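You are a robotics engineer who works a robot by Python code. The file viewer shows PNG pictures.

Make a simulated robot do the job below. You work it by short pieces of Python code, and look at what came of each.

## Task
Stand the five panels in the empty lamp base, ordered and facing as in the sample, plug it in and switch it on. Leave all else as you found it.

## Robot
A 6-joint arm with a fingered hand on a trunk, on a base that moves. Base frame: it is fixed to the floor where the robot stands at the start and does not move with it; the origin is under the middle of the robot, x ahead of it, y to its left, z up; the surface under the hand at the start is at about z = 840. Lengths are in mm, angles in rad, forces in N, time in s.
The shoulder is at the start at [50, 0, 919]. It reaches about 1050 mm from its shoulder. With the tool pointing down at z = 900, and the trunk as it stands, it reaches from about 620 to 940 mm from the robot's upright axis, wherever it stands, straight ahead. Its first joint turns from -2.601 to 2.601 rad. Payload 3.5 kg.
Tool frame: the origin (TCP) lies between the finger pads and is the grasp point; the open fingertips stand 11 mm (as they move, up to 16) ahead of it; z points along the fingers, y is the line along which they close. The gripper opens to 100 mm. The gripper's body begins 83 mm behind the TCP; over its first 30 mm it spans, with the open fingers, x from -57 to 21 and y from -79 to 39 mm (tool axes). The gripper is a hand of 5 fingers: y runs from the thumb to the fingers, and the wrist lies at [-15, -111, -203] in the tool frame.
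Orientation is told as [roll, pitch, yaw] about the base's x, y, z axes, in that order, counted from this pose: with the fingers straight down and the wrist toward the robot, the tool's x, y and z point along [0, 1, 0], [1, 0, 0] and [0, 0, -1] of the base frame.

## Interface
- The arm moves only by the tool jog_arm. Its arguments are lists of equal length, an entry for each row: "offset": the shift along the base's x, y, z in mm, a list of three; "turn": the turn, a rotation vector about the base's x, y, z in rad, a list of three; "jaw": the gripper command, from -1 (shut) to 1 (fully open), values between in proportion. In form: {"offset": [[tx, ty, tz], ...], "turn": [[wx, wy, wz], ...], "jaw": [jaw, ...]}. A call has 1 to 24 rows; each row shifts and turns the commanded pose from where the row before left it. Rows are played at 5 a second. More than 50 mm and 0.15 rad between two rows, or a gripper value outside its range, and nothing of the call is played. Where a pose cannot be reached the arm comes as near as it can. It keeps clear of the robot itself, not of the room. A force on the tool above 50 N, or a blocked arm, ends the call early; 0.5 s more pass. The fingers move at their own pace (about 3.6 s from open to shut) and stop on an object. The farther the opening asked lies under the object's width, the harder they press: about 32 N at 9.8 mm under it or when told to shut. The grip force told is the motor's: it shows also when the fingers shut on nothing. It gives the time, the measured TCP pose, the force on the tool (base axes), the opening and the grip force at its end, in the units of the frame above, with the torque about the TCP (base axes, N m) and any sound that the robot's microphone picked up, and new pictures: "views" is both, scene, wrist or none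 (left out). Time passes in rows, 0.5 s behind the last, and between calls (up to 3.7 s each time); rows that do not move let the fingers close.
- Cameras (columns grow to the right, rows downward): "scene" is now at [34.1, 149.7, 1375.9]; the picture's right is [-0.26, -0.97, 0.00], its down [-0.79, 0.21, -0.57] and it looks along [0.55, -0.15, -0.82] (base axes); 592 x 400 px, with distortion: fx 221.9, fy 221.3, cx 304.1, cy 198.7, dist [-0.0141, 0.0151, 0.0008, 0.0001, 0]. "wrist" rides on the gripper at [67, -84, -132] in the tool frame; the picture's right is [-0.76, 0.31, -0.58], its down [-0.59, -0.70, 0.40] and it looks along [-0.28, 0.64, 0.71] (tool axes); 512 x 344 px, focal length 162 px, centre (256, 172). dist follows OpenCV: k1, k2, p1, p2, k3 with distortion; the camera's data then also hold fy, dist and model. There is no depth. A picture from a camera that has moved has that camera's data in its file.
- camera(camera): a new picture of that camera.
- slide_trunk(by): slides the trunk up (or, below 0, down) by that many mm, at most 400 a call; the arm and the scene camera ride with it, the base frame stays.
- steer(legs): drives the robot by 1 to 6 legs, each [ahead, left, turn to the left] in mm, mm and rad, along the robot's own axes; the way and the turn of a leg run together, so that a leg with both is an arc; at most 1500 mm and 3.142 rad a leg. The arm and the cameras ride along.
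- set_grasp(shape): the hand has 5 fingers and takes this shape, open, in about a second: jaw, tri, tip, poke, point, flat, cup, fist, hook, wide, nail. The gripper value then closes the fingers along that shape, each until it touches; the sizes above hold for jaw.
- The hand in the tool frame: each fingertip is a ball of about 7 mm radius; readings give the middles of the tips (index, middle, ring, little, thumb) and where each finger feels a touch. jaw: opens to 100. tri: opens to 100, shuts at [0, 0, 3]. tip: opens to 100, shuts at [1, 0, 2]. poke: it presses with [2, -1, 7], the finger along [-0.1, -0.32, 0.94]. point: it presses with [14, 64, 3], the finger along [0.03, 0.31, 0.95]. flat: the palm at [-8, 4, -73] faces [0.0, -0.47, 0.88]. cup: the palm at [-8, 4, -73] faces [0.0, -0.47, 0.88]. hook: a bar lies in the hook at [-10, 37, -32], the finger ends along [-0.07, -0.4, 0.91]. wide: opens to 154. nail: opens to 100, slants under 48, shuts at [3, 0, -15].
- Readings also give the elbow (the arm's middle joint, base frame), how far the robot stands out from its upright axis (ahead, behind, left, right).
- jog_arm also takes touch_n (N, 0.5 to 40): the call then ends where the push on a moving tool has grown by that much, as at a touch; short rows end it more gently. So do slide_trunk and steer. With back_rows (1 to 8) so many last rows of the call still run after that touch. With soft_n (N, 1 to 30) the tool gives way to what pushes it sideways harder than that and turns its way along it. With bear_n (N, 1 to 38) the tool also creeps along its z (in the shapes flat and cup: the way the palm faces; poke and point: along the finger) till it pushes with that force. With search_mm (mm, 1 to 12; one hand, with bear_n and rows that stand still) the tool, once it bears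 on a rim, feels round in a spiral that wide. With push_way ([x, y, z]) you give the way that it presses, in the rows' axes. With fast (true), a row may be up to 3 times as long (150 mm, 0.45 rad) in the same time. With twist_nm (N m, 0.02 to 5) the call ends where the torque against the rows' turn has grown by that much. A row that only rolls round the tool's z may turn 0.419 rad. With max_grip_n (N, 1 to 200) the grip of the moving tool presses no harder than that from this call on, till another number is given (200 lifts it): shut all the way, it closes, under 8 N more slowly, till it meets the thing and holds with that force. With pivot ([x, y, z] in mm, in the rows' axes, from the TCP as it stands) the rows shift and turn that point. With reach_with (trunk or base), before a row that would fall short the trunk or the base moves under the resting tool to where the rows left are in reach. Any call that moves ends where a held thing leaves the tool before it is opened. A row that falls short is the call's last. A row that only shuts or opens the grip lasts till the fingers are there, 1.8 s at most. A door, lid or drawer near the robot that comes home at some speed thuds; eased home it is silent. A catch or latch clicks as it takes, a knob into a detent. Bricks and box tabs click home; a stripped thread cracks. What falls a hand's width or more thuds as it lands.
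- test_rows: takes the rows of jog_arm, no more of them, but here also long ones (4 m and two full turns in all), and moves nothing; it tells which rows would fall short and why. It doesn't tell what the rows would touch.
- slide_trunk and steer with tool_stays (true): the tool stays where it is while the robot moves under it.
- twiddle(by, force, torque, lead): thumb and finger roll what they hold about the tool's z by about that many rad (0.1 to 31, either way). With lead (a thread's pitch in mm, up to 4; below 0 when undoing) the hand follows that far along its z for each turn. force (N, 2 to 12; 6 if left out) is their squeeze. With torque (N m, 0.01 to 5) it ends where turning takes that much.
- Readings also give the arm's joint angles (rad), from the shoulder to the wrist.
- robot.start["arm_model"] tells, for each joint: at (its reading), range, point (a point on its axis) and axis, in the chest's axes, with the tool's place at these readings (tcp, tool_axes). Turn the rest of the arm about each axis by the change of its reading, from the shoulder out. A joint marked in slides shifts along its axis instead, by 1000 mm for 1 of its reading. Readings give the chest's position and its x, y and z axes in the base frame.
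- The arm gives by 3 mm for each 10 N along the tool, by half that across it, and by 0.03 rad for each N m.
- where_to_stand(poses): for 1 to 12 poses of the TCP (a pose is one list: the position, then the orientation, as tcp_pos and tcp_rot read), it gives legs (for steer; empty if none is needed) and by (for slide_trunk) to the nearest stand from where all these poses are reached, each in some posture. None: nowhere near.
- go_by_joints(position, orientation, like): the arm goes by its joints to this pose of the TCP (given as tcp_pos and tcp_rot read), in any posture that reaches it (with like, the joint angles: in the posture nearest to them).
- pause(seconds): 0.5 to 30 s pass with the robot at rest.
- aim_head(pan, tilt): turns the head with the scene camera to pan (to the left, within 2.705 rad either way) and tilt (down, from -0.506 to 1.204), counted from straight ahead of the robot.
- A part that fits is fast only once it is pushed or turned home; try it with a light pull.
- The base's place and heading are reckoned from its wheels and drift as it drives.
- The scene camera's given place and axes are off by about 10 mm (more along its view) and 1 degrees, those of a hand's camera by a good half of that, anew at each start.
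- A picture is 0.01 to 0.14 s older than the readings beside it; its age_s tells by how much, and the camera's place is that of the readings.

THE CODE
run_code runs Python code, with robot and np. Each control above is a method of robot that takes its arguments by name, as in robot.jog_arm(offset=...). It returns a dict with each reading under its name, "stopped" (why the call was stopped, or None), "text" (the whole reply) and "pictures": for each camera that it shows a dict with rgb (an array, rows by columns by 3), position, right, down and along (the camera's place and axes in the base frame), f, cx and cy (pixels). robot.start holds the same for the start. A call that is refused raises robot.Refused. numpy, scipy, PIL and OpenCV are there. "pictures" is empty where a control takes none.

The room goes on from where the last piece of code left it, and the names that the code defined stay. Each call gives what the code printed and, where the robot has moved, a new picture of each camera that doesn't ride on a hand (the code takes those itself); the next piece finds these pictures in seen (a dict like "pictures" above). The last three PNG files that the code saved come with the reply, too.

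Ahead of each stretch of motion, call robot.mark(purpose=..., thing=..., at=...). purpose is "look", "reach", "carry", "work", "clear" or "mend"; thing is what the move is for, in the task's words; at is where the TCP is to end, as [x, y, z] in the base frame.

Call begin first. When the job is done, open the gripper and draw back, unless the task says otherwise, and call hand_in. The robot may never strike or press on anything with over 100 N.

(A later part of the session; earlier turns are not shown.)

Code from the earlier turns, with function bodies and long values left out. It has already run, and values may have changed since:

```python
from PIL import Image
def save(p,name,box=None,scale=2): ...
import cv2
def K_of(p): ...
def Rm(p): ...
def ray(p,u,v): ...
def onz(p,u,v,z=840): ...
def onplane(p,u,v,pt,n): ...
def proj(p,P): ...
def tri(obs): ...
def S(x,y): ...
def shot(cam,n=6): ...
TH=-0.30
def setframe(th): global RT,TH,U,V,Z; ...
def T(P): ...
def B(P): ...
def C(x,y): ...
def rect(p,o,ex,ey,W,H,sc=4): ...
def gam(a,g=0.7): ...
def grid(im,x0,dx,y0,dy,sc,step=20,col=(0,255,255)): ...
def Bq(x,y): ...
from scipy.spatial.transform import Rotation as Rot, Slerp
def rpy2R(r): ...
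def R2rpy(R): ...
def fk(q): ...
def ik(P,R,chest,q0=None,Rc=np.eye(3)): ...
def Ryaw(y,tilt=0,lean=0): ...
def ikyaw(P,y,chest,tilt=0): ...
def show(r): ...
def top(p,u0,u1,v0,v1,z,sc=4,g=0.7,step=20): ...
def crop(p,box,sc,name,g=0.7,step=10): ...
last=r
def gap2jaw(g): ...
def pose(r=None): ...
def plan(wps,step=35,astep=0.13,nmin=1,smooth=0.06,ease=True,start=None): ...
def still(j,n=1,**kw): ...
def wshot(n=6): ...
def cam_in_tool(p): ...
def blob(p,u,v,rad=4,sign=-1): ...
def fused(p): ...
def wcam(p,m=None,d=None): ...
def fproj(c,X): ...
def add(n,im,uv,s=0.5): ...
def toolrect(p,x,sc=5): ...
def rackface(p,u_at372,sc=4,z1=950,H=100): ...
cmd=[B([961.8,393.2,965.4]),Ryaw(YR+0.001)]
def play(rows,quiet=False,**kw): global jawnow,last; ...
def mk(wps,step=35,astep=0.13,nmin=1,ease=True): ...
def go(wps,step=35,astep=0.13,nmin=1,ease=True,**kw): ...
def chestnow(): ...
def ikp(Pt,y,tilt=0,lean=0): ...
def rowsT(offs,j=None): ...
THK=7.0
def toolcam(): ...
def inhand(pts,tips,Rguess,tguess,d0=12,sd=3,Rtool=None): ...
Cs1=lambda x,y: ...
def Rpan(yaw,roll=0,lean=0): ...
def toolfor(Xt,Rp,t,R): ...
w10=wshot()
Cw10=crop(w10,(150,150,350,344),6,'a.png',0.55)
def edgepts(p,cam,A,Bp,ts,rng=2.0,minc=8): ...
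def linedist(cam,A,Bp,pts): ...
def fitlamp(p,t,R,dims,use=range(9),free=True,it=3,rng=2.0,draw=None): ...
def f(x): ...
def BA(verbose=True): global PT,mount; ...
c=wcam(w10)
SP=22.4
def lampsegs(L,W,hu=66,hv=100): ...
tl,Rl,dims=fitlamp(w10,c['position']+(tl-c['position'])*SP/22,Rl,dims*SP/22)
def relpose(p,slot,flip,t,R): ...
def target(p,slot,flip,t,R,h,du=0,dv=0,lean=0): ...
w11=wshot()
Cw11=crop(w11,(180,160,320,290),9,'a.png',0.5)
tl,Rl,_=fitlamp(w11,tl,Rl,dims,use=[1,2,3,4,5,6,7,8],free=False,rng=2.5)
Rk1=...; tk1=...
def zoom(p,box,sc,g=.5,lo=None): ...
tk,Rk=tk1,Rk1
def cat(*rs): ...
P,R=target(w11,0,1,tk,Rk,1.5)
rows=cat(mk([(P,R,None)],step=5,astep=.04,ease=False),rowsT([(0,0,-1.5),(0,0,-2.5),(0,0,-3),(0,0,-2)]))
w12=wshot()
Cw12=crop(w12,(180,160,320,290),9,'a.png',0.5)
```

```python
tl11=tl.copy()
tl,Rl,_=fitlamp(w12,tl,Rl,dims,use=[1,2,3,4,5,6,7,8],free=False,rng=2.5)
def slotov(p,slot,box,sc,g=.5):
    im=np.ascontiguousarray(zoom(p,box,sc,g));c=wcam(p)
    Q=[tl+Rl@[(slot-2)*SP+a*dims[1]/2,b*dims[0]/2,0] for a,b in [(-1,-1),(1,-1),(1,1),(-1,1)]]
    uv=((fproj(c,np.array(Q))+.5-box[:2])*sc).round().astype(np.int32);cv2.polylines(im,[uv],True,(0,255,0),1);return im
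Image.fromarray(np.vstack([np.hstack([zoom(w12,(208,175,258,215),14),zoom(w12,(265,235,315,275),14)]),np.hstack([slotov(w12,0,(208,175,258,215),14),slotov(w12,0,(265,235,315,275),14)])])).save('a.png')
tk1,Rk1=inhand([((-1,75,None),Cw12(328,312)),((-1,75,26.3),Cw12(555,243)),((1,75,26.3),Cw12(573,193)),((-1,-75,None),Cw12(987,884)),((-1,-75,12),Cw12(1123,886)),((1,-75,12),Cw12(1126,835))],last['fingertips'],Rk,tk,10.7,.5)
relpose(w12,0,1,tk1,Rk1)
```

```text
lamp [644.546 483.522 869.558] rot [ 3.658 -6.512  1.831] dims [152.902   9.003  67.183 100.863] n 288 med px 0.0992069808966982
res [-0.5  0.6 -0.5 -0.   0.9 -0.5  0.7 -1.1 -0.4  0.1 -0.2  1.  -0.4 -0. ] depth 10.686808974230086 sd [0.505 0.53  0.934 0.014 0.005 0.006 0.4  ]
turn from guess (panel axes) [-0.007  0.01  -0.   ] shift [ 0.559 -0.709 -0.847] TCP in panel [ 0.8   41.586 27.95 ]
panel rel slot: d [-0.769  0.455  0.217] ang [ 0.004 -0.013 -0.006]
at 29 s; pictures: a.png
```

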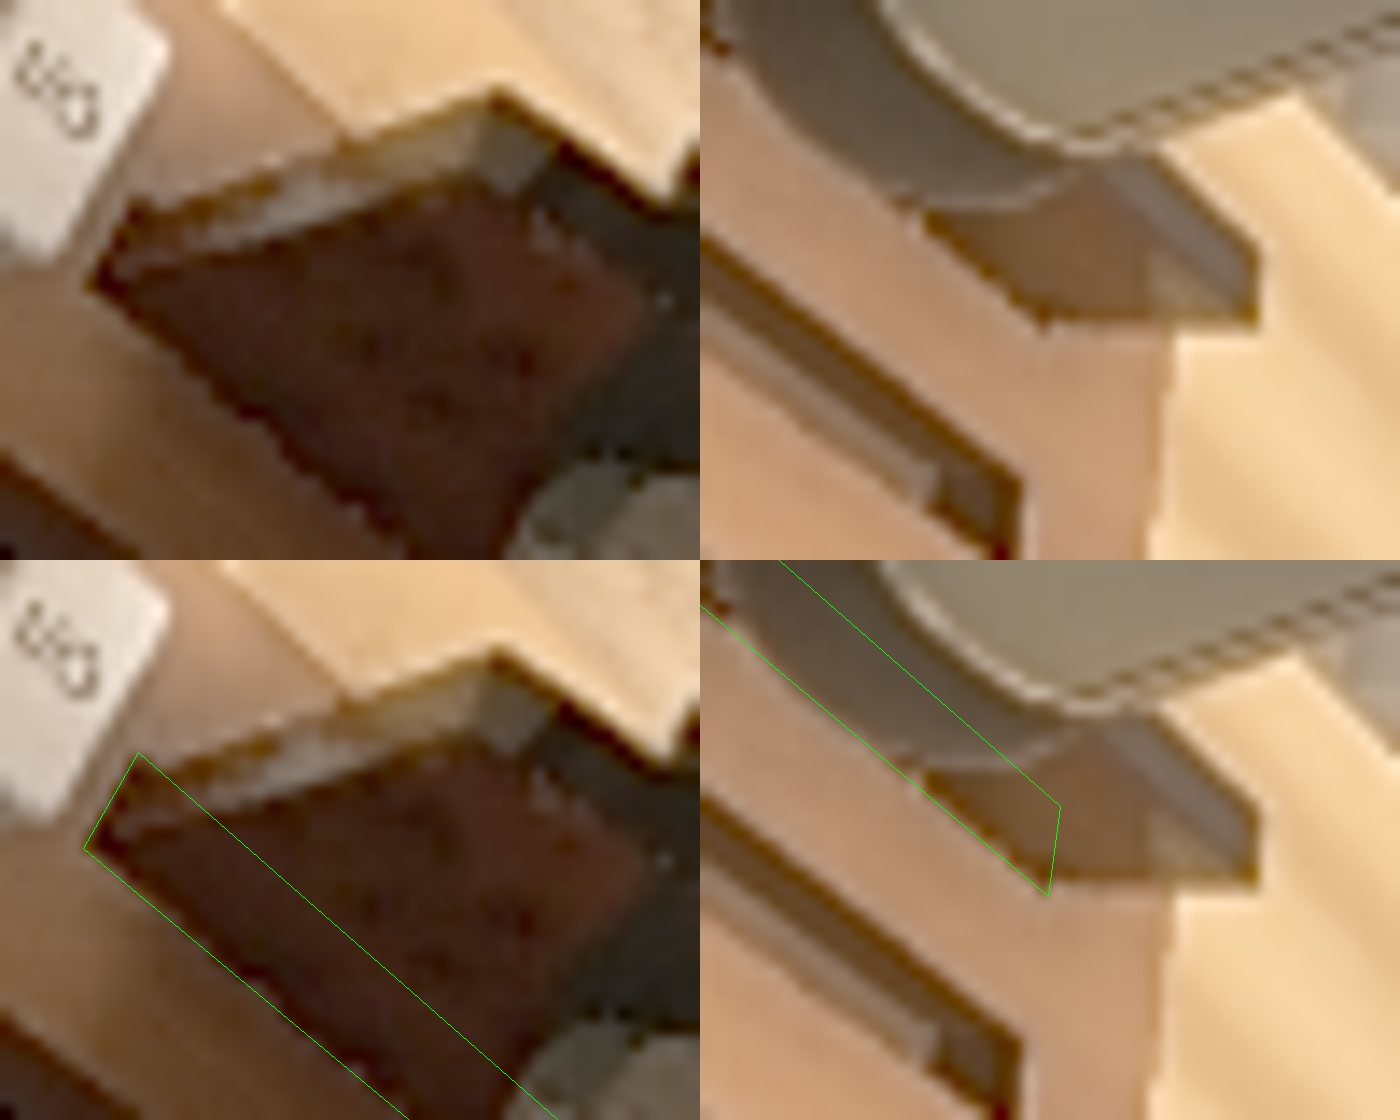

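```python
tk,Rk=tk1,Rk1
P,R=target(w12,0,1,tk,Rk,0.6,du=0.1)
print(T(P-cmd[0]))
rows=cat(mk([(P,R,None)],step=5,astep=.04,ease=False),rowsT([(0,0,-1),(0,0,-2),(0,0,-2.5),(0,0,-2.5),(0,0,-2)]))
play(rows,touch_n=3)
w13=wshot()
Cw13=crop(w13,(180,160,320,290),9,'a.png',0.5)
```

```text
[ 1.497 -0.349  0.575]
{'stopped': "stopped in row 6: the force on the tool changed by as much as was asked; the commanded pose now lies on the row's line, as far along as the tool got", 'time_s': 30.4, 'tcp_pos': [701.8, 246.0, 889.2], 'tcp_rot': [-0.247, -0.02, 2.843], 'wrist_force': [0.2, 0.5, -0.3], 'wrist_torque': [0.06, -0.03, 0.02], 'finger_gap': 2.7, 'finger_force': 12.2, 'joint angles': [-0.227, 1.375, 0.0, 0.082, 0.581, -1.778, -2.55], 'chest position': [239.4, -29.6, 1197.8], 'robot x, y, heading': [239.8, -30.2, 0.141]}
T [597.757 442.409 889.2  ]
touch [[6.6, 3.1, 2.4], [-11.6, 2.5, 4.2], [-25.5, 2.9, 4.8], None, [0.3, -4.8, 3.5]]
joints allow a turn about the tool's z of [0.873, -0.524]
stopped in row 6 the force on the tool changed by as much as was asked; the commanded pose now lies on the row's line, as far along as the tool got
cmd [597.757 442.409 889.2  ] meas-cmd [0. 0. 0.] [0. 0. 0.] tips [[6.7, 8.2, 2.0], [-11.4, 8.2, 2.9], [-26.5, 5.7, -0.3], [-42.2, 7.0, -12.0], [0.3, -10.2, 3.2]]
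at 30 s; pictures: scene, a.png
```

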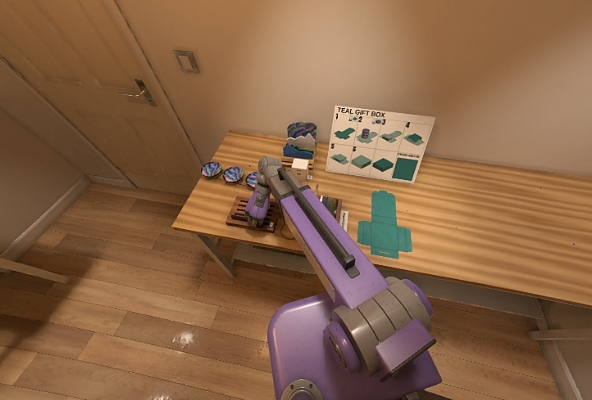

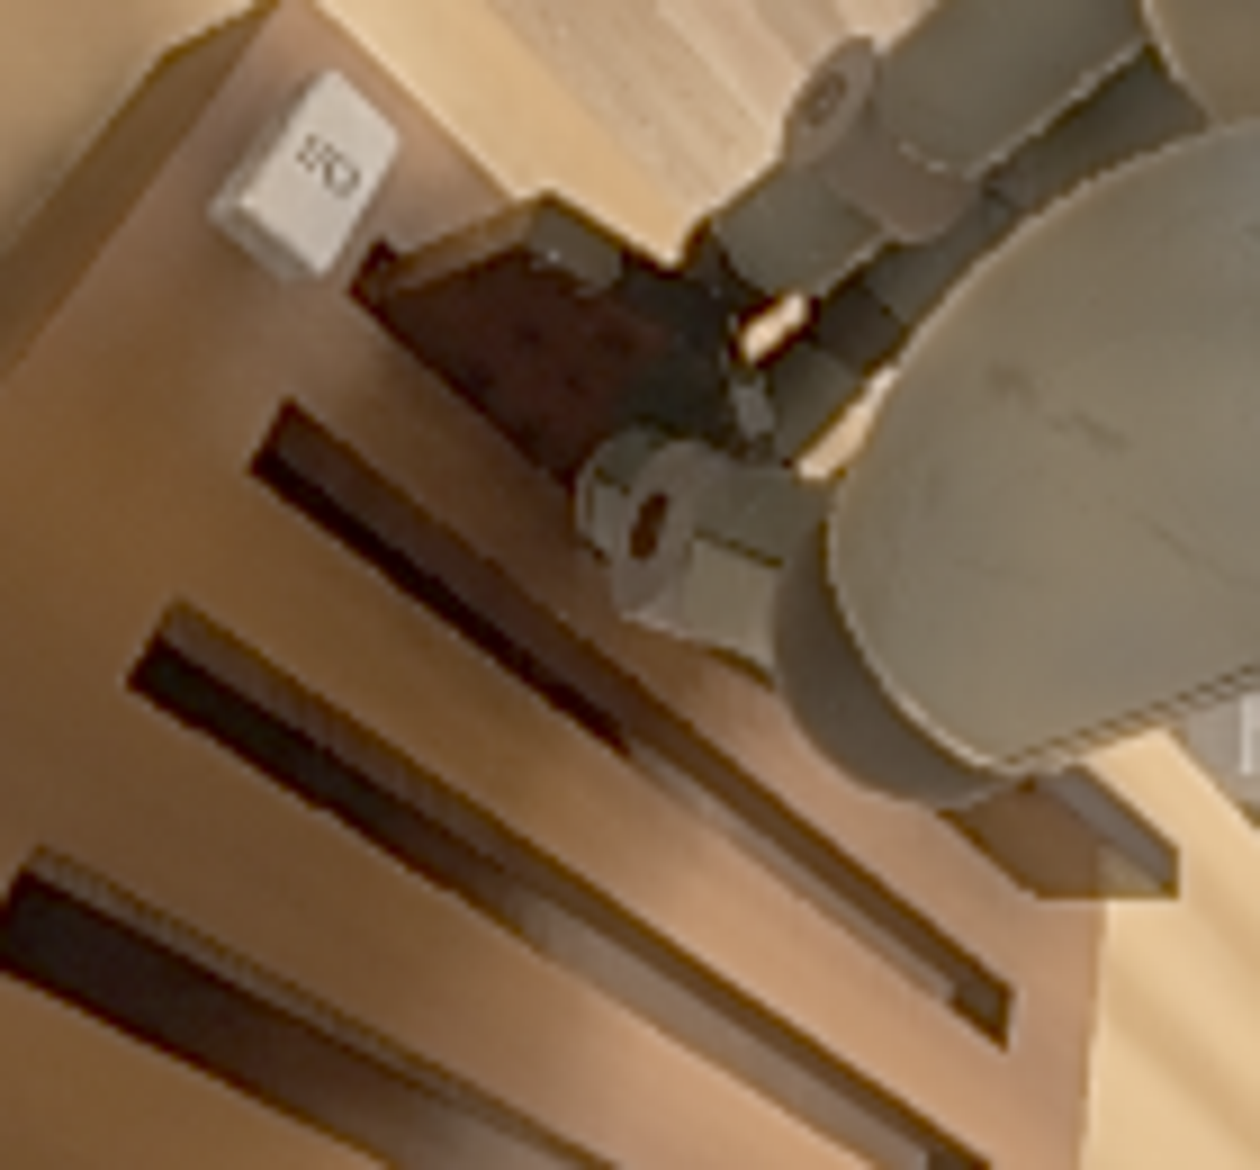

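```python
tl,Rl,_=fitlamp(w13,tl,Rl,dims,use=[1,2,3,4,5,6,7,8],free=False,rng=2.5)
Image.fromarray(np.vstack([np.hstack([zoom(w13,(208,175,258,215),14),zoom(w13,(270,235,320,275),14)]),np.hstack([slotov(w13,0,(208,175,258,215),14),slotov(w13,0,(270,235,320,275),14)])])).save('a.png')
c=wcam(w13)
def onslot(p,uv,slot,side): return Rl.T@(onplane(wcam(p),*uv,tl+Rl@[(slot-2)*SP+side*THK/2,0,0],Rl[:,0])-tl)
for q in [(385,295),(528,240),(1036,898),(1178,900)]: print(onslot(w13,Cw13(*q),0,1))
```

```text
lamp [644.358 482.485 869.039] rot [ 4.065 -3.956  2.185] dims [152.904   9.006  67.184 100.859] n 279 med px 0.09961845910655281
[-41.3   -74.027   3.835]
[-41.3   -75.428  27.749]
[-41.3    80.27   -0.455]
[-41.3    77.709  24.229]
at 30 s; pictures: a.png
```

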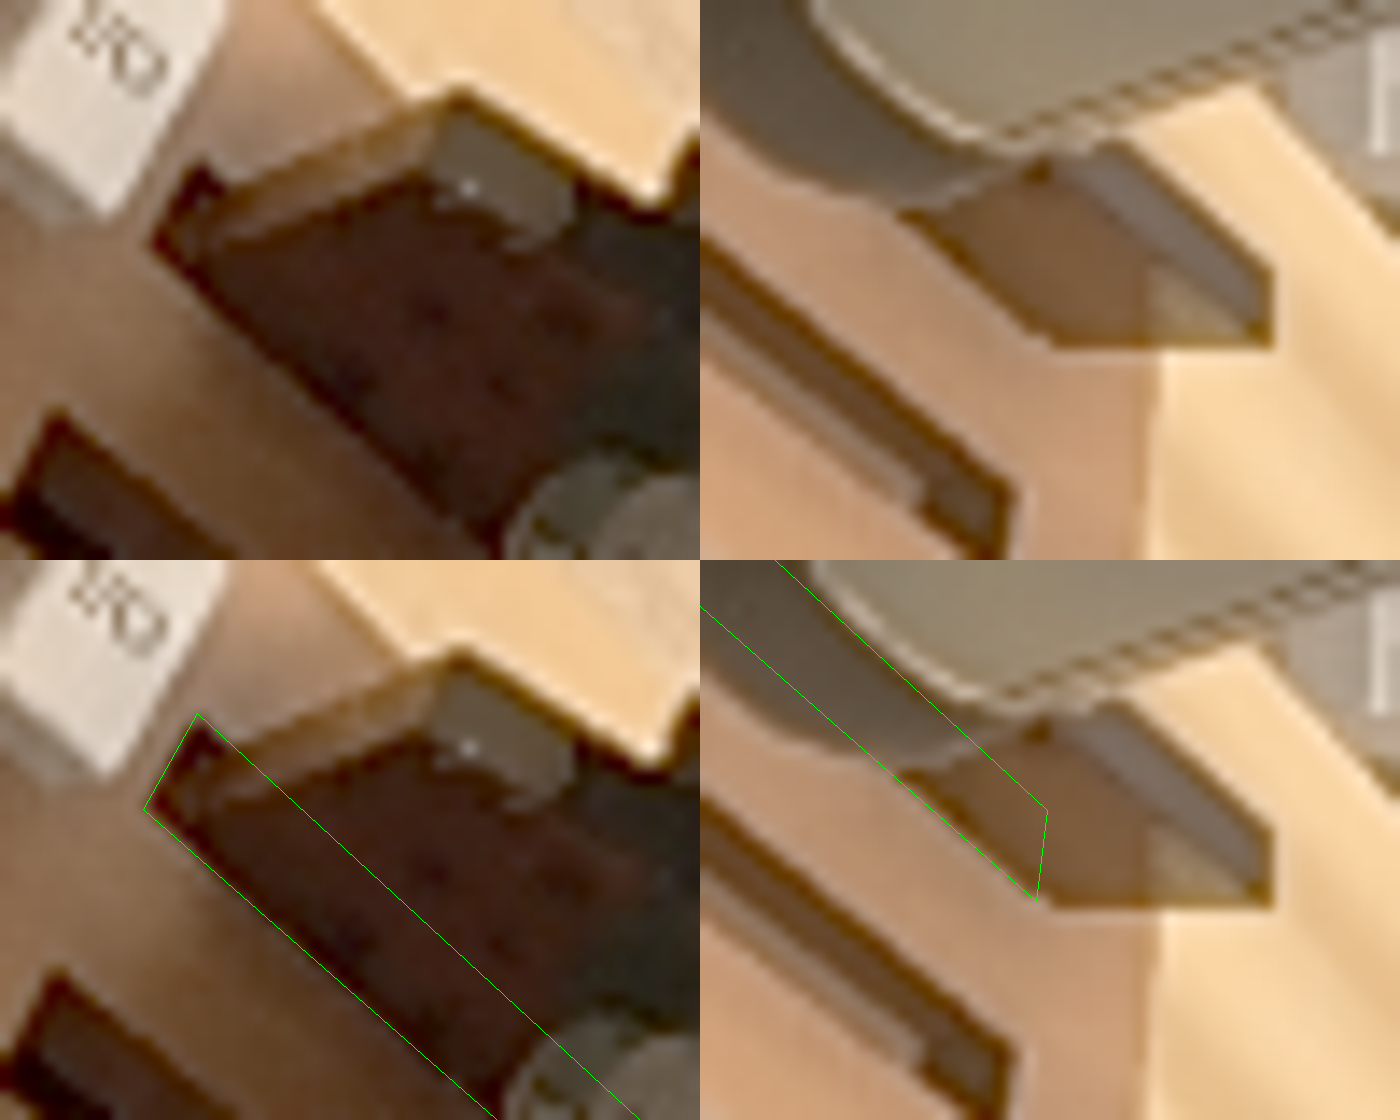

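```python
rows=dict(offset=[list(B(o)) for o in [(0,-1.5,0.3),(0,-1.3,0),(0,0.3,-0.7),(0,0.8,-1.0)]],turn=[[0,0,0],[0,0,0],list(-0.02*U),list(-0.025*U)],jaw=[-1]*4)
play(rows,touch_n=5)
w14=wshot()
Cw14=crop(w14,(180,160,320,290),9,'a.png',0.5)
```

```text
{'stopped': None, 'time_s': 31.7, 'tcp_pos': [701.9, 243.7, 888.2], 'tcp_rot': [-0.202, -0.023, 2.845], 'wrist_force': [-0.7, 0.1, 0.1], 'wrist_torque': [0.01, 0.02, 0.05], 'finger_gap': 2.4, 'finger_force': 13.9, 'joint angles': [-0.236, 1.377, 0.0, 0.087, 0.555, -1.798, -2.52], 'chest position': [239.4, -29.6, 1197.8], 'robot x, y, heading': [239.7, -30.2, 0.141]}
T [598.532 440.241 888.2  ]
touch [[6.5, 4.2, 1.7], [-11.1, 3.9, 2.8], [-24.9, 4.2, 6.2], None, [-0.2, -3.9, 3.7]]
joints allow a turn about the tool's z of [0.873, -0.524]
cmd [597.757 440.709 887.8  ] meas-cmd [ 0.775 -0.468  0.4  ] [0.001 0.003 0.003] tips [[5.5, 7.7, 2.5], [-11.4, 8.2, 2.9], [-26.5, 4.0, 0.4], [-42.2, 7.0, -12.0], [0.3, -10.2, 3.2]]
at 32 s; pictures: scene, a.png
```

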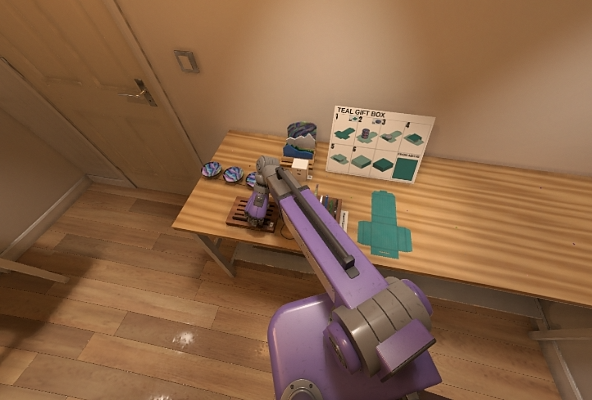

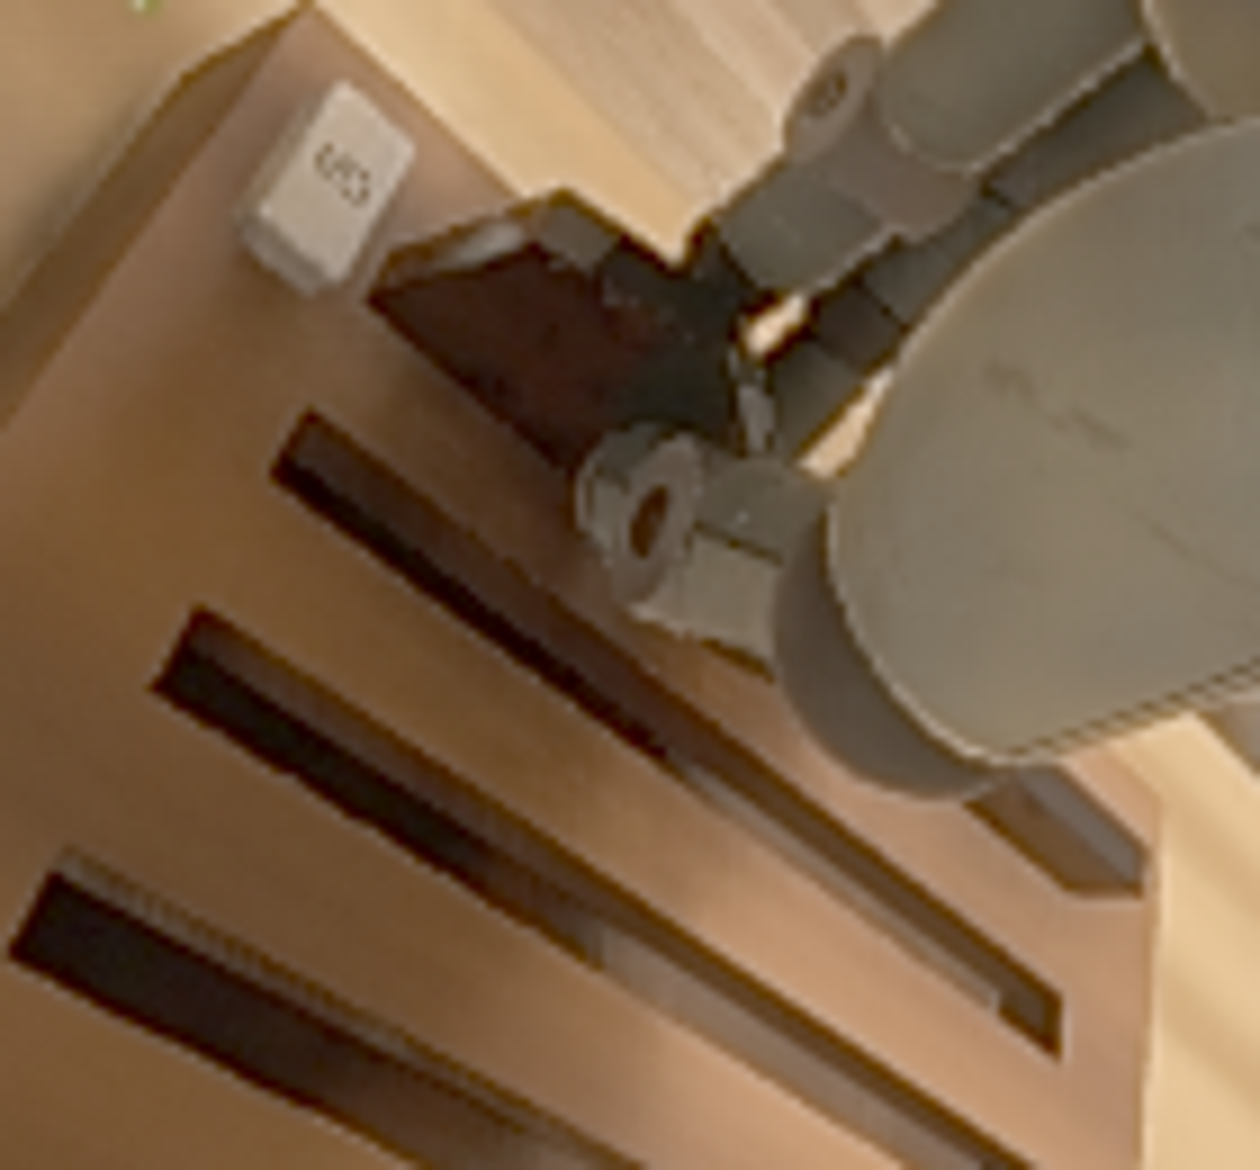

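```python
tl,Rl,_=fitlamp(w14,tl,Rl,dims,use=[1,2,3,4,5,6,7,8],free=False,rng=2.5)
for q in [(545,236),(1142,895)]: print(onslot(w14,Cw14(*q),0,1))
robot.mark(purpose='clear',thing='dark panel',at=list(cmd[0]+[0,0,45]))
still(gap2jaw(17),2)
w15=wshot()
Cw15=crop(w15,(180,160,320,290),9,'a.png',0.5)
```

```text
lamp [643.9   482.993 869.581] rot [ 5.294 -6.53   2.153] dims [152.904   9.     67.184 100.86 ] n 277 med px 0.09808843344760727
[-41.3   -75.767  29.114]
[-41.3    75.946  11.533]
{'stopped': None, 'time_s': 33.0, 'tcp_pos': [701.9, 243.7, 888.1], 'tcp_rot': [-0.202, -0.023, 2.845], 'wrist_force': [-0.4, 0.0, -0.1], 'wrist_torque': [-0.01, -0.01, 0.01], 'finger_gap': 15.5, 'finger_force': 0.0, 'joint angles': [-0.236, 1.377, 0.0, 0.087, 0.557, -1.798, -2.519], 'chest position': [239.4, -29.6, 1197.8], 'robot x, y, heading': [239.8, -30.2, 0.141]}
T [598.532 440.241 888.1  ]
mean force [-0.1, -0.1, 0.06]
joints allow a turn about the tool's z of [0.873, -0.524]
cmd [597.757 440.709 887.8  ] meas-cmd [ 0.775 -0.468  0.3  ] [0.001 0.003 0.003] tips [[5.2, 16.4, 4.3], [-11.0, 15.3, 4.7], [-26.9, 16.5, -0.3], [-42.0, 16.9, -11.7], [0.1, -16.7, 3.3]]
at 33 s; pictures: scene, a.png
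```

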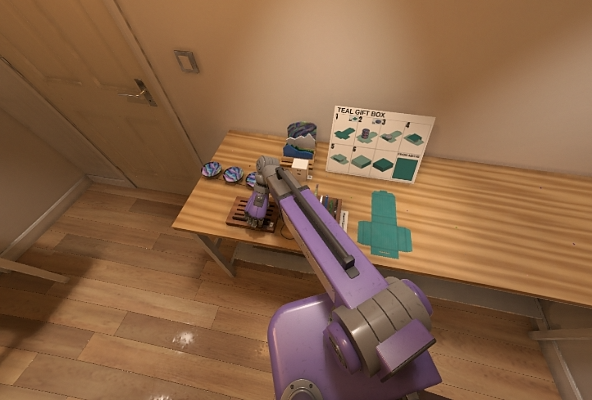

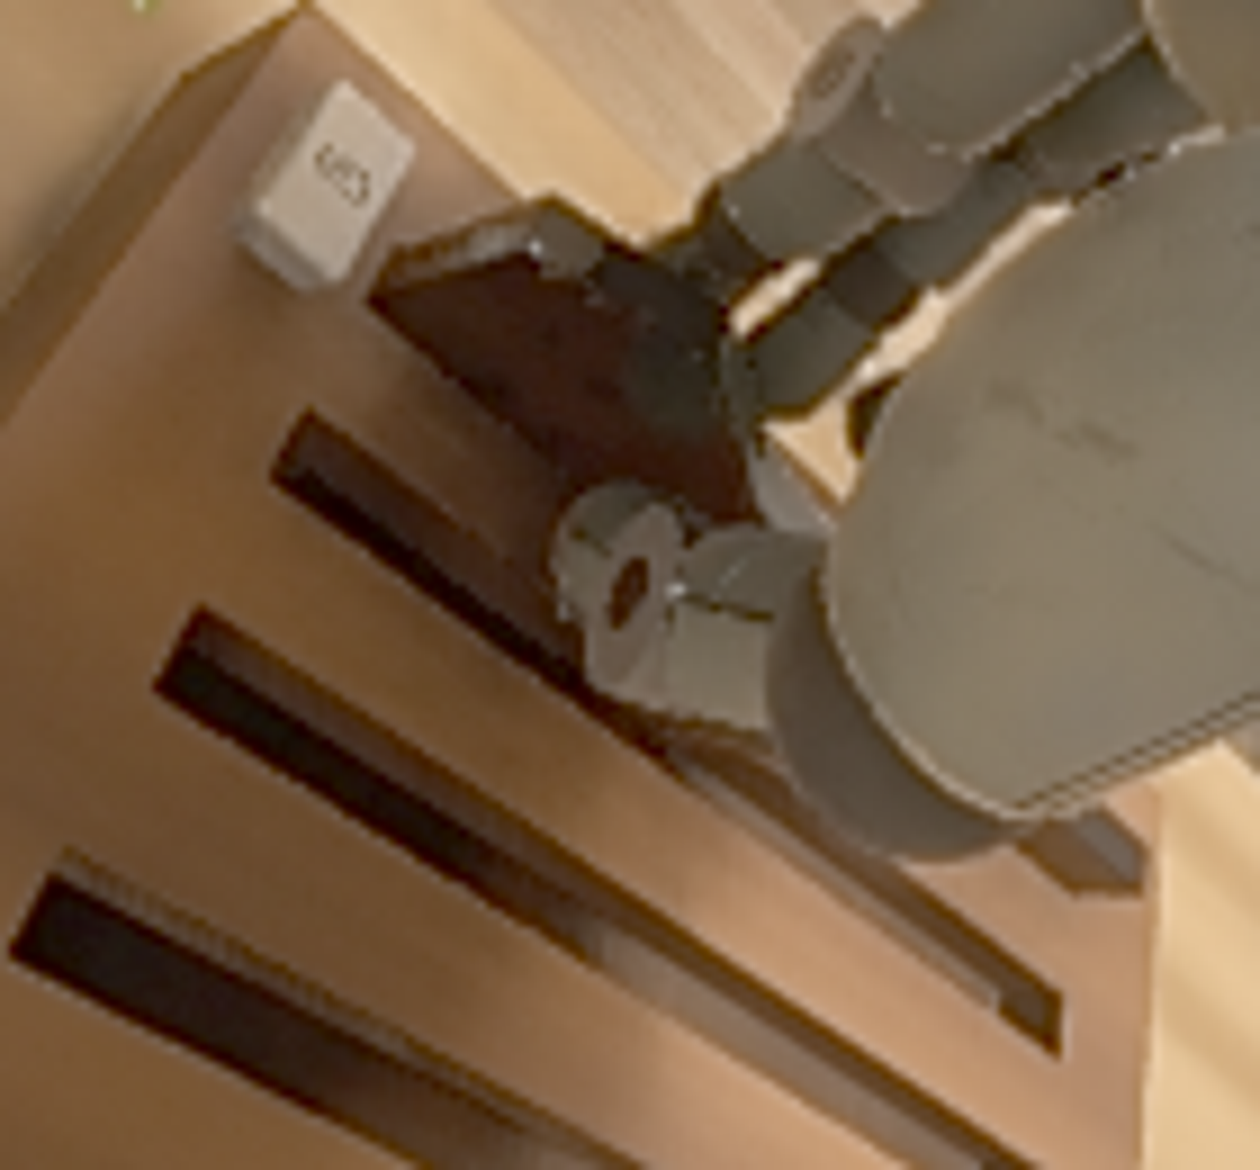

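```python
for q in [(533,243),(1142,893)]: print(onslot(w15,Cw15(*q),0,1))
lampF=(tl.copy(),Rl.copy())
p0=T(cmd[0])
play(rowsT([(0,0,10),(0,0,22)]),quiet=True) if False else None
robot.mark(purpose='reach',thing='blue panel',at=list(B([1004,405,903])))
wps=[(B(p0+[0,0,42]),None,None),(B([650,445,960]),Ryaw(TH+2.6,-.18),None),(B([790,445,985]),Ryaw(TH+1.5,-.15),gap2jaw(20)),(B([940,415,975]),Ryaw(TH+.35,-.15),None),(B([1004,405,950]),Ryaw(TH+0.005,-.15),None)]
rows=mk(wps,astep=0.148);print(len(rows['jaw']),T(np.array(rows['offset'][:3])),robot.test_rows(**{k:v[:24] for k,v in rows.items()})['text'])
```

```text
[-41.3   -75.499  27.023]
[-41.3    75.395  11.756]
24 [[ 0.04   0.003 17.045]
 [ 4.415  0.363 25.946]
 [13.294  1.092  9.269]] every row is in reach
fingertips at the last pose, as now bent (base frame): [[1096.0, 90.0, 944.0], [1090.0, 74.0, 947.0], [1087.0, 59.0, 953.0], [1084.0, 46.0, 967.0], [1063.0, 94.0, 946.0]]
at 33 s; pictures: scene
```

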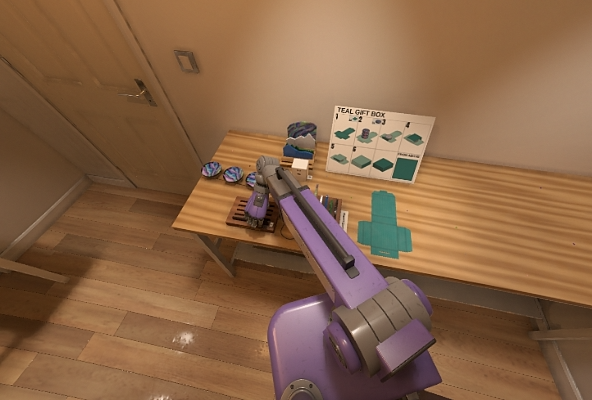

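```python
play(rows)
w16=wshot()
Cw16=crop(w16,(130,110,330,310),6,'a.png',0.6)
c=wcam(w16)
for n in ['rack_fl','b_lb','b_lt','b_pk','g_t1','w_lt','tab_bl']: print(n,((fproj(c,PT[n])[0]+.5-[130,110])*6).round())
```

```text
{'stopped': None, 'time_s': 38.4, 'tcp_pos': [1081.4, 88.1, 949.8], 'tcp_rot': [-0.153, -0.005, -0.296], 'wrist_force': [-0.5, -0.2, 0.3], 'wrist_torque': [0.01, -0.02, 0.01], 'finger_gap': 18.3, 'finger_force': 0.0, 'joint angles': [-0.08, 1.508, 0.0, 0.227, -0.492, -1.031, 0.623], 'chest position': [240.0, -29.8, 1197.8], 'robot x, y, heading': [239.7, -30.2, 0.141]}
T [1007.066  403.741  949.8  ]
joints allow a turn about the tool's z of [1.047, -1.745]
cmd [1004.  405.  950.] meas-cmd [ 3.066 -1.259 -0.2  ] [-0.004 -0.004 -0.001] tips [[5.7, 17.1, 4.1], [-11.1, 16.7, 4.4], [-27.5, 16.2, 0.0], [-41.5, 18.9, -11.7], [-0.2, -17.7, 2.4]]
rack_fl [ 85. 822.]
b_lb [315. 568.]
b_lt [421. 517.]
b_pk [608. 576.]
g_t1 [578. 387.]
w_lt [567. 253.]
tab_bl [ 221. 1152.]
at 38 s; pictures: scene, a.png
```

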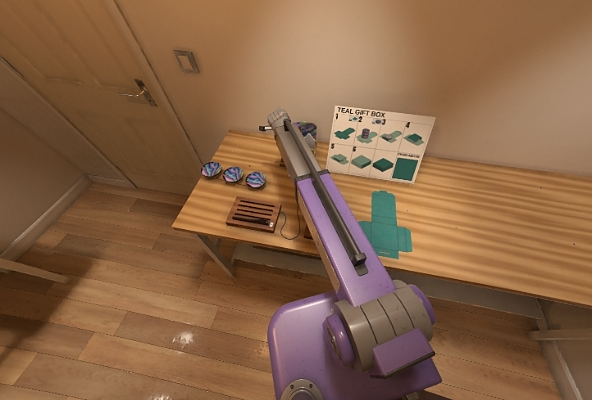

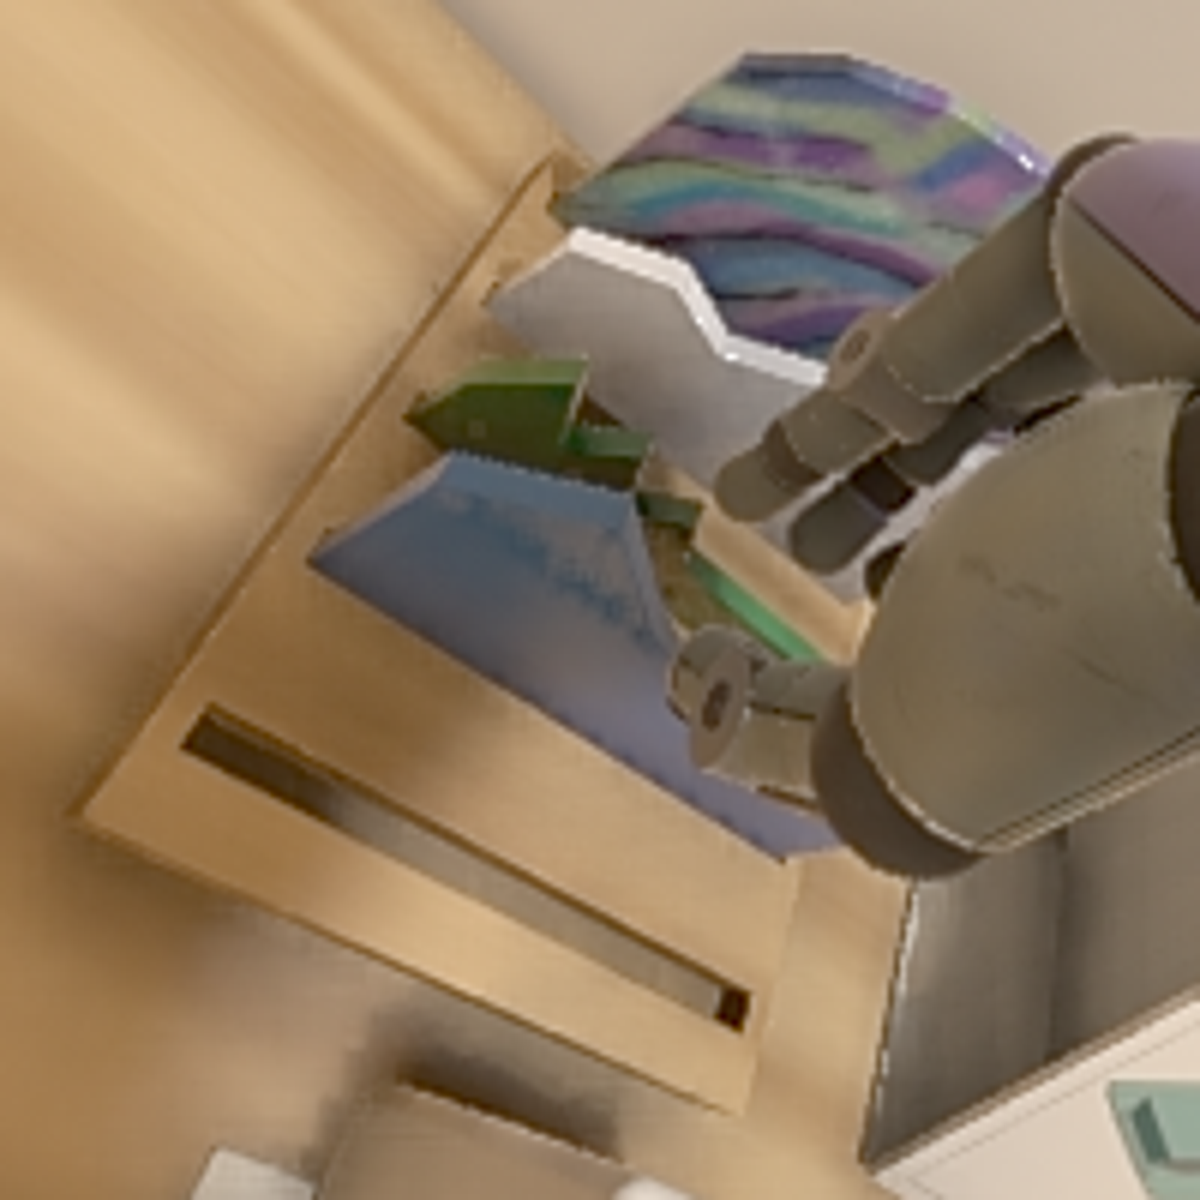

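```python
print(T(c['P']),T(onz(c,*Cw16(436,482),906)),T(onz(c,*Cw16(628,523),929.3)))
cmd[0]=c['P'].copy()
go([(B([1011.5,405.5,932]),Ryaw(TH+0.015,-.15,0.08),None),(B([1009,405.5,904]),None,None)],step=16)
w17=wshot()
if 'touch' not in last:
    still(-1,2,max_grip_n=16)
w18=wshot()
Cw18=crop(w18,(150,130,350,310),6,'a.png',0.6)
```

```text
[1006.552  403.046  949.35 ] [1005.772  448.189  906.   ] [1010.166  421.022  929.3  ]
{'stopped': None, 'time_s': 39.7, 'tcp_pos': [1082.9, 91.4, 904.4], 'tcp_rot': [-0.152, 0.075, -0.295], 'wrist_force': [-0.2, 0.4, 1.1], 'wrist_torque': [0.01, -0.03, 0.04], 'finger_gap': 18.3, 'finger_force': 0.1, 'joint angles': [-0.072, 1.459, 0.0, 0.248, -0.443, -1.042, 0.602], 'chest position': [240.1, -29.8, 1197.8], 'robot x, y, heading': [239.8, -30.2, 0.141]}
T [1007.523  407.337  904.4  ]
joints allow a turn about the tool's z of [0.873, -1.571]
cmd [1009.   405.5  904. ] meas-cmd [-1.477  1.837  0.4  ] [-0.003 -0.003  0.002] tips [[5.7, 17.1, 4.1], [-11.1, 16.7, 4.4], [-27.5, 16.2, 0.0], [-41.5, 18.9, -11.7], [-0.2, -17.7, 2.4]]
{'stopped': None, 'time_s': 41.4, 'tcp_pos': [1082.7, 91.4, 904.2], 'tcp_rot': [-0.152, 0.073, -0.294], 'wrist_force': [0.0, 0.1, -0.2], 'wrist_torque': [-0.04, -0.05, 0.08], 'finger_gap': 2.7, 'finger_force': 16.3, 'joint angles': [-0.072, 1.459, 0.0, 0.246, -0.443, -1.04, 0.6], 'chest position': [240.2, -29.8, 1197.8], 'robot x, y, heading': [239.8, -30.2, 0.141]}
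T [1007.332  407.277  904.2  ]
mean force [0.06, 0.1, -0.1]
touch [[6.6, 4.6, 3.4], [-12.5, 6.4, 3.8], None, None, [0.1, -3.4, 2.1]]
joints allow a turn about the tool's z of [0.873, -1.571]
cmd [1009.   405.5  904. ] meas-cmd [-1.668  1.777  0.2  ] [-0.003 -0.005  0.003] tips [[5.8, 9.7, 2.8], [-12.2, 9.2, 4.5], [-26.7, 4.5, -1.2], [-43.1, 7.5, -12.0], [0.3, -8.3, 1.9]]
at 41 s; pictures: scene, a.png
```

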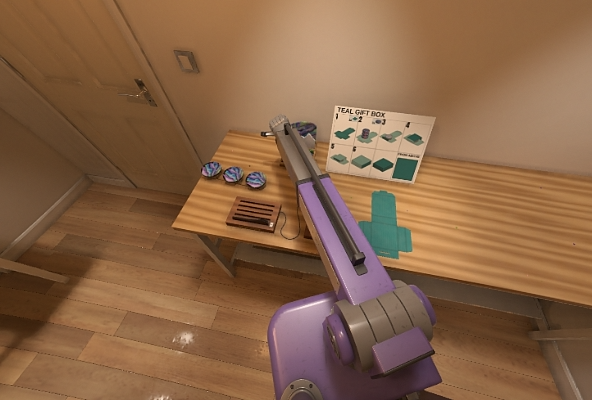

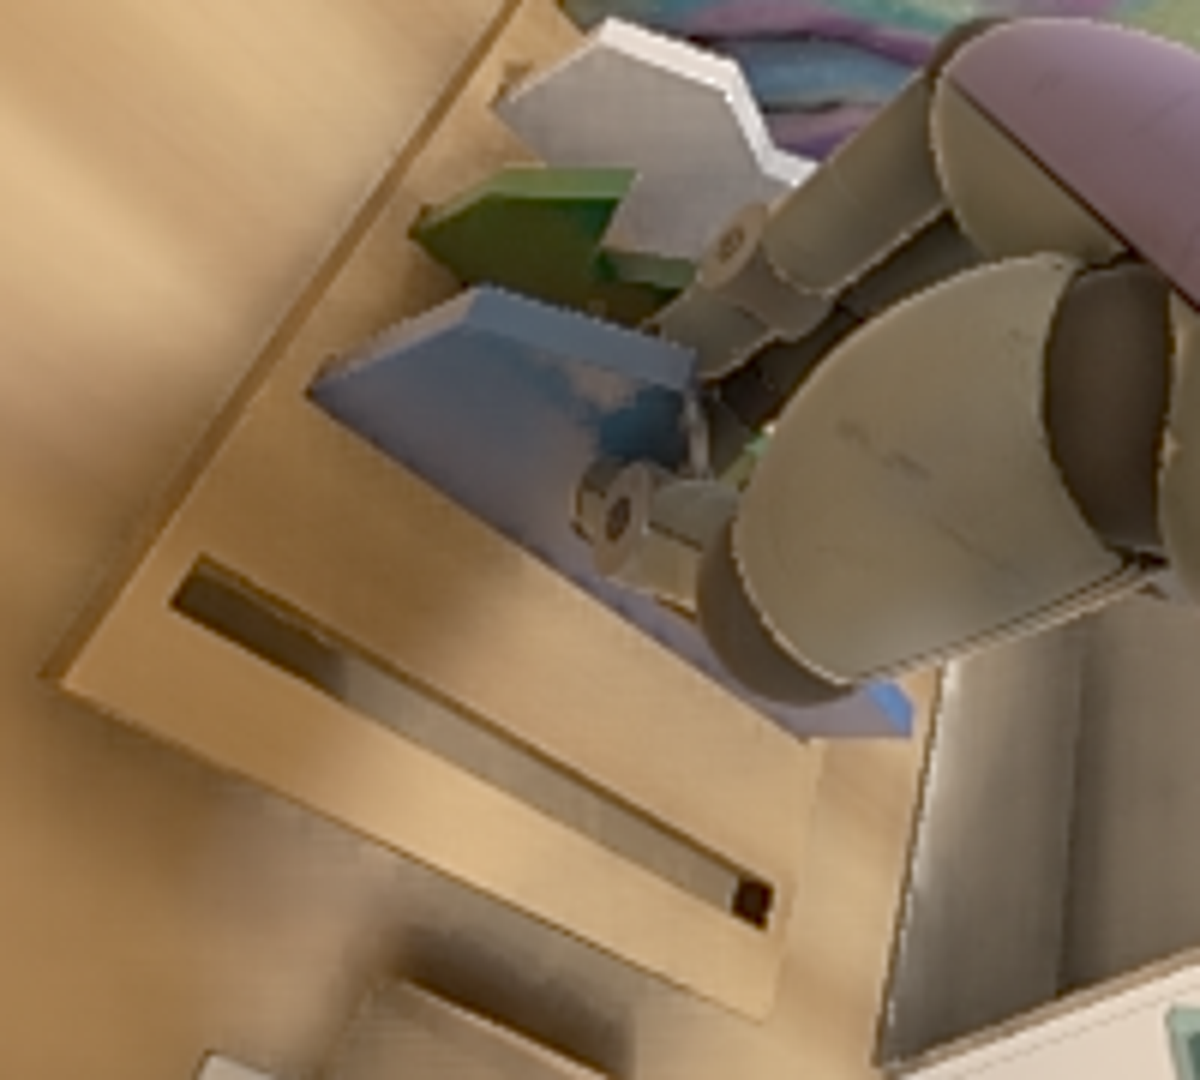

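```python
c=wcam(w18);Rb0=c['R'].T@Rpan(TH+0.033,0,0.09);tb0=c['R'].T@(B([1003,372.5,848])-c['P'])
robot.mark(purpose='carry',thing='blue panel',at=list(B([644,449,915])))
rows=rowsT([(0.2,0,3),(0.4,0,6),(0.3,0,10),(-2,0,20),(-6,0,28),(-14,3,22),(-12,3,9)])
for i in (4,5,6): rows['turn'][i]=list(-0.03*V)
play(rows)
w19=wshot()
Cw19=crop(w19,(170,150,330,290),8,'a.png',0.7)
```

```text
{'stopped': None, 'time_s': 43.3, 'tcp_pos': [1052.6, 107.6, 1003.7], 'tcp_rot': [-0.155, -0.014, -0.295], 'wrist_force': [1.3, 0.7, -0.8], 'wrist_torque': [0.03, -0.03, 0.0], 'finger_gap': 2.6, 'finger_force': 16.0, 'joint angles': [-0.119, 1.583, 0.0, 0.202, -0.499, -1.11, 0.627], 'chest position': [240.0, -29.7, 1197.8], 'robot x, y, heading': [239.8, -30.2, 0.141]}
T [ 973.789  413.859 1003.7  ]
touch [[6.3, 4.9, 3.2], [-11.3, 4.4, 3.9], None, None, [0.8, -2.7, 1.5]]
joints allow a turn about the tool's z of [1.396, -1.745]
cmd [ 975.9  411.5 1002. ] meas-cmd [-2.111  2.359  1.7  ] [-0.005 -0.002  0.002] tips [[5.8, 9.7, 2.8], [-12.0, 8.3, 4.4], [-26.7, 4.5, -1.2], [-43.1, 7.5, -12.0], [0.3, -8.3, 1.9]]
at 43 s; pictures: scene, a.png
```

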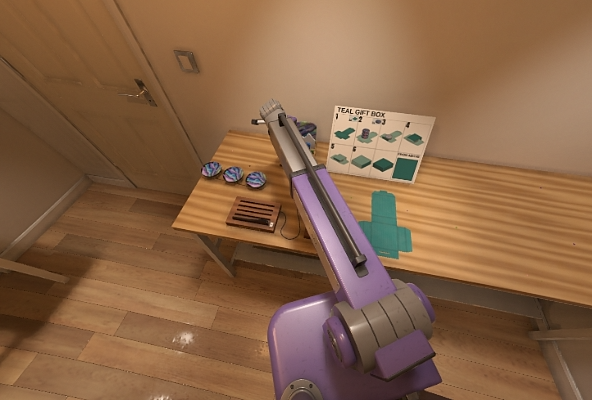

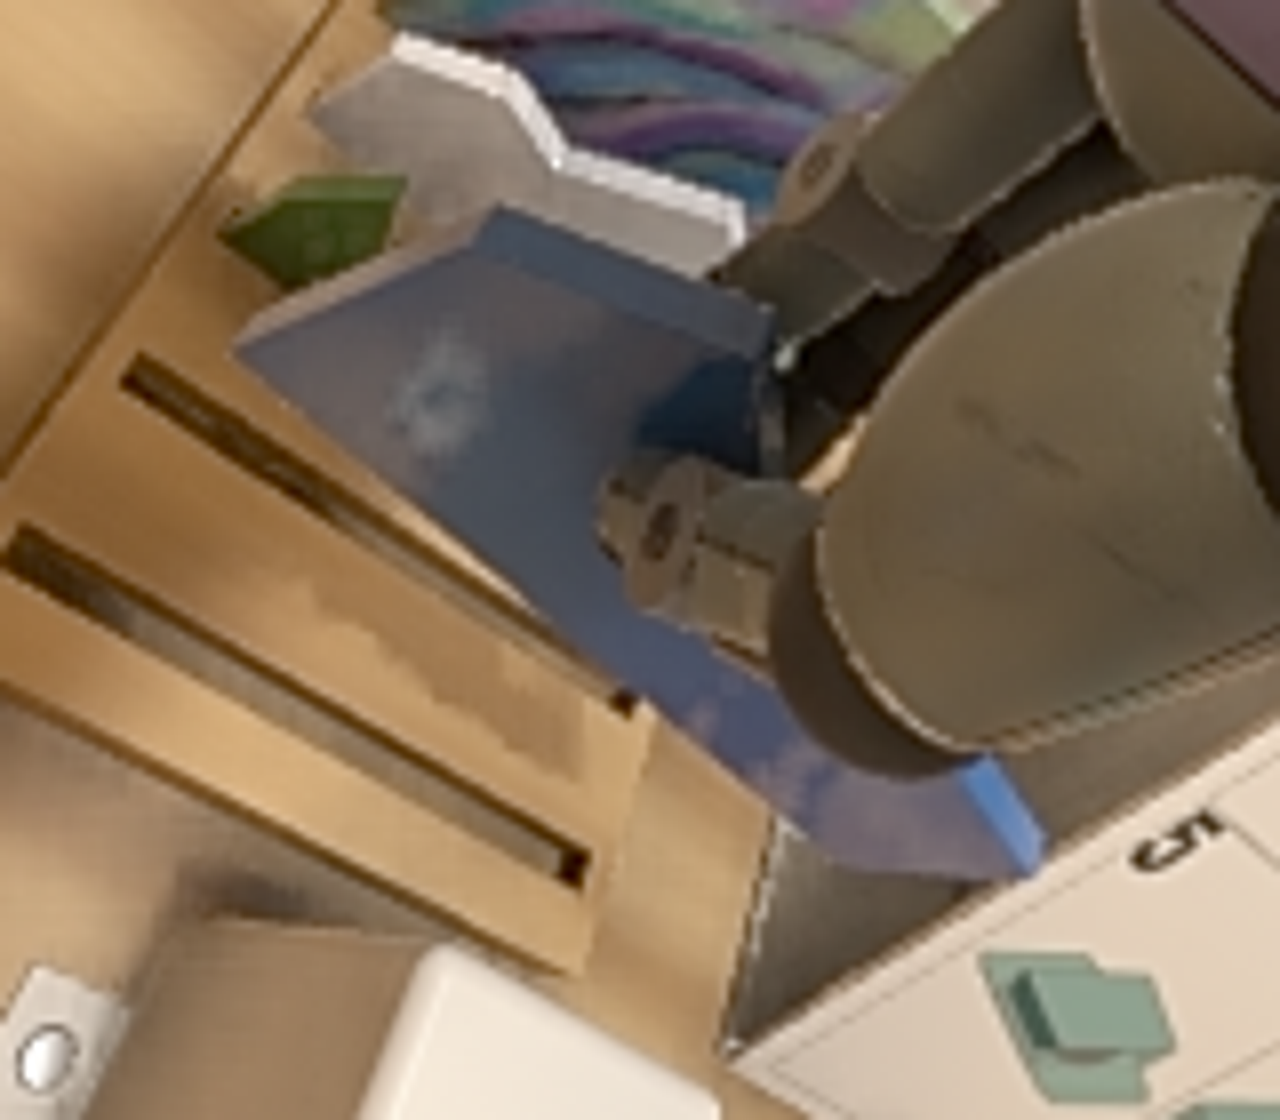

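```python
def tipmid(tips):
    tips=np.array(tips);wi=(tips[4,0]-tips[1,0])/(tips[0,0]-tips[1,0]);return (tips[4]+wi*tips[0]+(1-wi)*tips[1])/2
c=wcam(w14);print('tip mid rel slot 1',lampF[1].T@(c['P']+c['R']@tipmid(w14['r']['fingertips'])-lampF[0])+[2*SP,0,0])
HW=75.6
tb,Rb=inhand([((-1,HW,None),Cw19(231,354)),((-1,HW,47.4),Cw19(477,248)),((1,HW,47.4),Cw19(497,203)),((1,HW,None),Cw19(250,321)),((-1,-HW,None),Cw19(846,865)),((-1,-HW,29.7),Cw19(1034,880)),((1,-HW,29.7),Cw19(1044,835)),((-1,HW-27,71.3),Cw19(760,360)),((1,HW-27,71.3),Cw19(776,309))],last['fingertips'],Rb0,tb0,10.7,.7)
Pf,Rf=target(w19,2,1,tb,Rb,14)
print(T(Pf),R2rpy(Rf))
wps=[(B([880,435,1008]),Rpan(TH+0.45)@Rb.T,None),(B([770,455,1000]),Rpan(TH+1.6)@Rb.T,None),(B([662,450,980]),Rpan(TH+2.95)@Rb.T,None),(Pf,Rf,None)]
rows=mk(wps,astep=0.148)
print(len(rows['jaw']),robot.test_rows(**{k:v[:24] for k,v in rows.items()})['text'])
```

```text
tip mid rel slot 1 [  0.53  -41.702  16.331]
res [-0.3  0.2 -2.8  0.4 -0.8  1.5  2.3 -0.6 -0.6  0.3  0.2 -0.5 -0.8  0.4
  1.  -1.6  1.8 -0.1  0.1  1. ] depth 11.383825073629504 sd [0.327 0.396 0.777 0.006 0.003 0.003 0.55 ]
turn from guess (panel axes) [ 0.019 -0.023 -0.079] shift [-0.638  0.768 -2.055] TCP in panel [-0.411 33.982 57.997]
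[646.083 447.23  939.606] [-0.169  0.018  2.893]
23 every row is in reach
fingertips at the last pose, as now bent (base frame): [[737.0, 235.0, 935.0], [742.0, 252.0, 937.0], [748.0, 265.0, 944.0], [749.0, 279.0, 958.0], [755.0, 236.0, 937.0]]
at 43 s; pictures: scene
```

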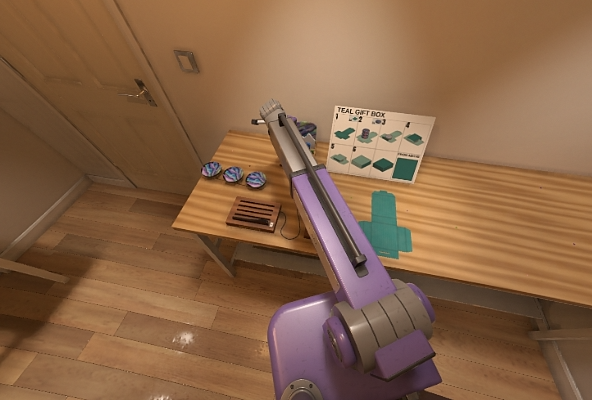

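```python
play(rows)
w20=wshot()
Cw20=crop(w20,(170,150,330,290),8,'a.png',0.6)
tl,Rl,_=fitlamp(w20,*lampF,dims,use=[3,4,5,6,7,8],free=False,rng=3.5)
Image.fromarray(slotov(w20,2,(120,150,330,320),5,.6)).save('b.png')
```

```text
{'stopped': None, 'time_s': 48.2, 'tcp_pos': [747.5, 238.5, 941.2], 'tcp_rot': [-0.17, 0.01, 2.897], 'wrist_force': [-0.6, -0.5, -0.8], 'wrist_torque': [-0.04, 0.0, -0.02], 'finger_gap': 2.4, 'finger_force': 15.5, 'joint angles': [-0.222, 1.485, 0.0, 0.122, 0.501, -1.915, -2.519], 'chest position': [239.6, -29.5, 1197.8], 'robot x, y, heading': [239.8, -30.2, 0.141]}
T [643.632 448.749 941.2  ]
touch [[6.5, 4.9, 3.2], [-11.9, 4.0, 3.8], None, None, [-0.3, -3.2, 1.5]]
joints allow a turn about the tool's z of [1.222, -0.524]
cmd [646.083 447.23  939.606] meas-cmd [-2.451  1.519  1.594] [0.003 0.007 0.004] tips [[6.1, 8.3, 3.5], [-13.5, 9.2, 3.6], [-26.7, 4.5, -1.2], [-43.1, 7.5, -12.0], [0.4, -8.2, 2.7]]
lamp [643.653 482.269 867.721] rot [ 9.757 -1.79   0.315] dims [152.901   8.995  67.181 100.864] n 203 med px 0.09603727259570151
at 48 s; pictures: scene, a.png, b.png
```

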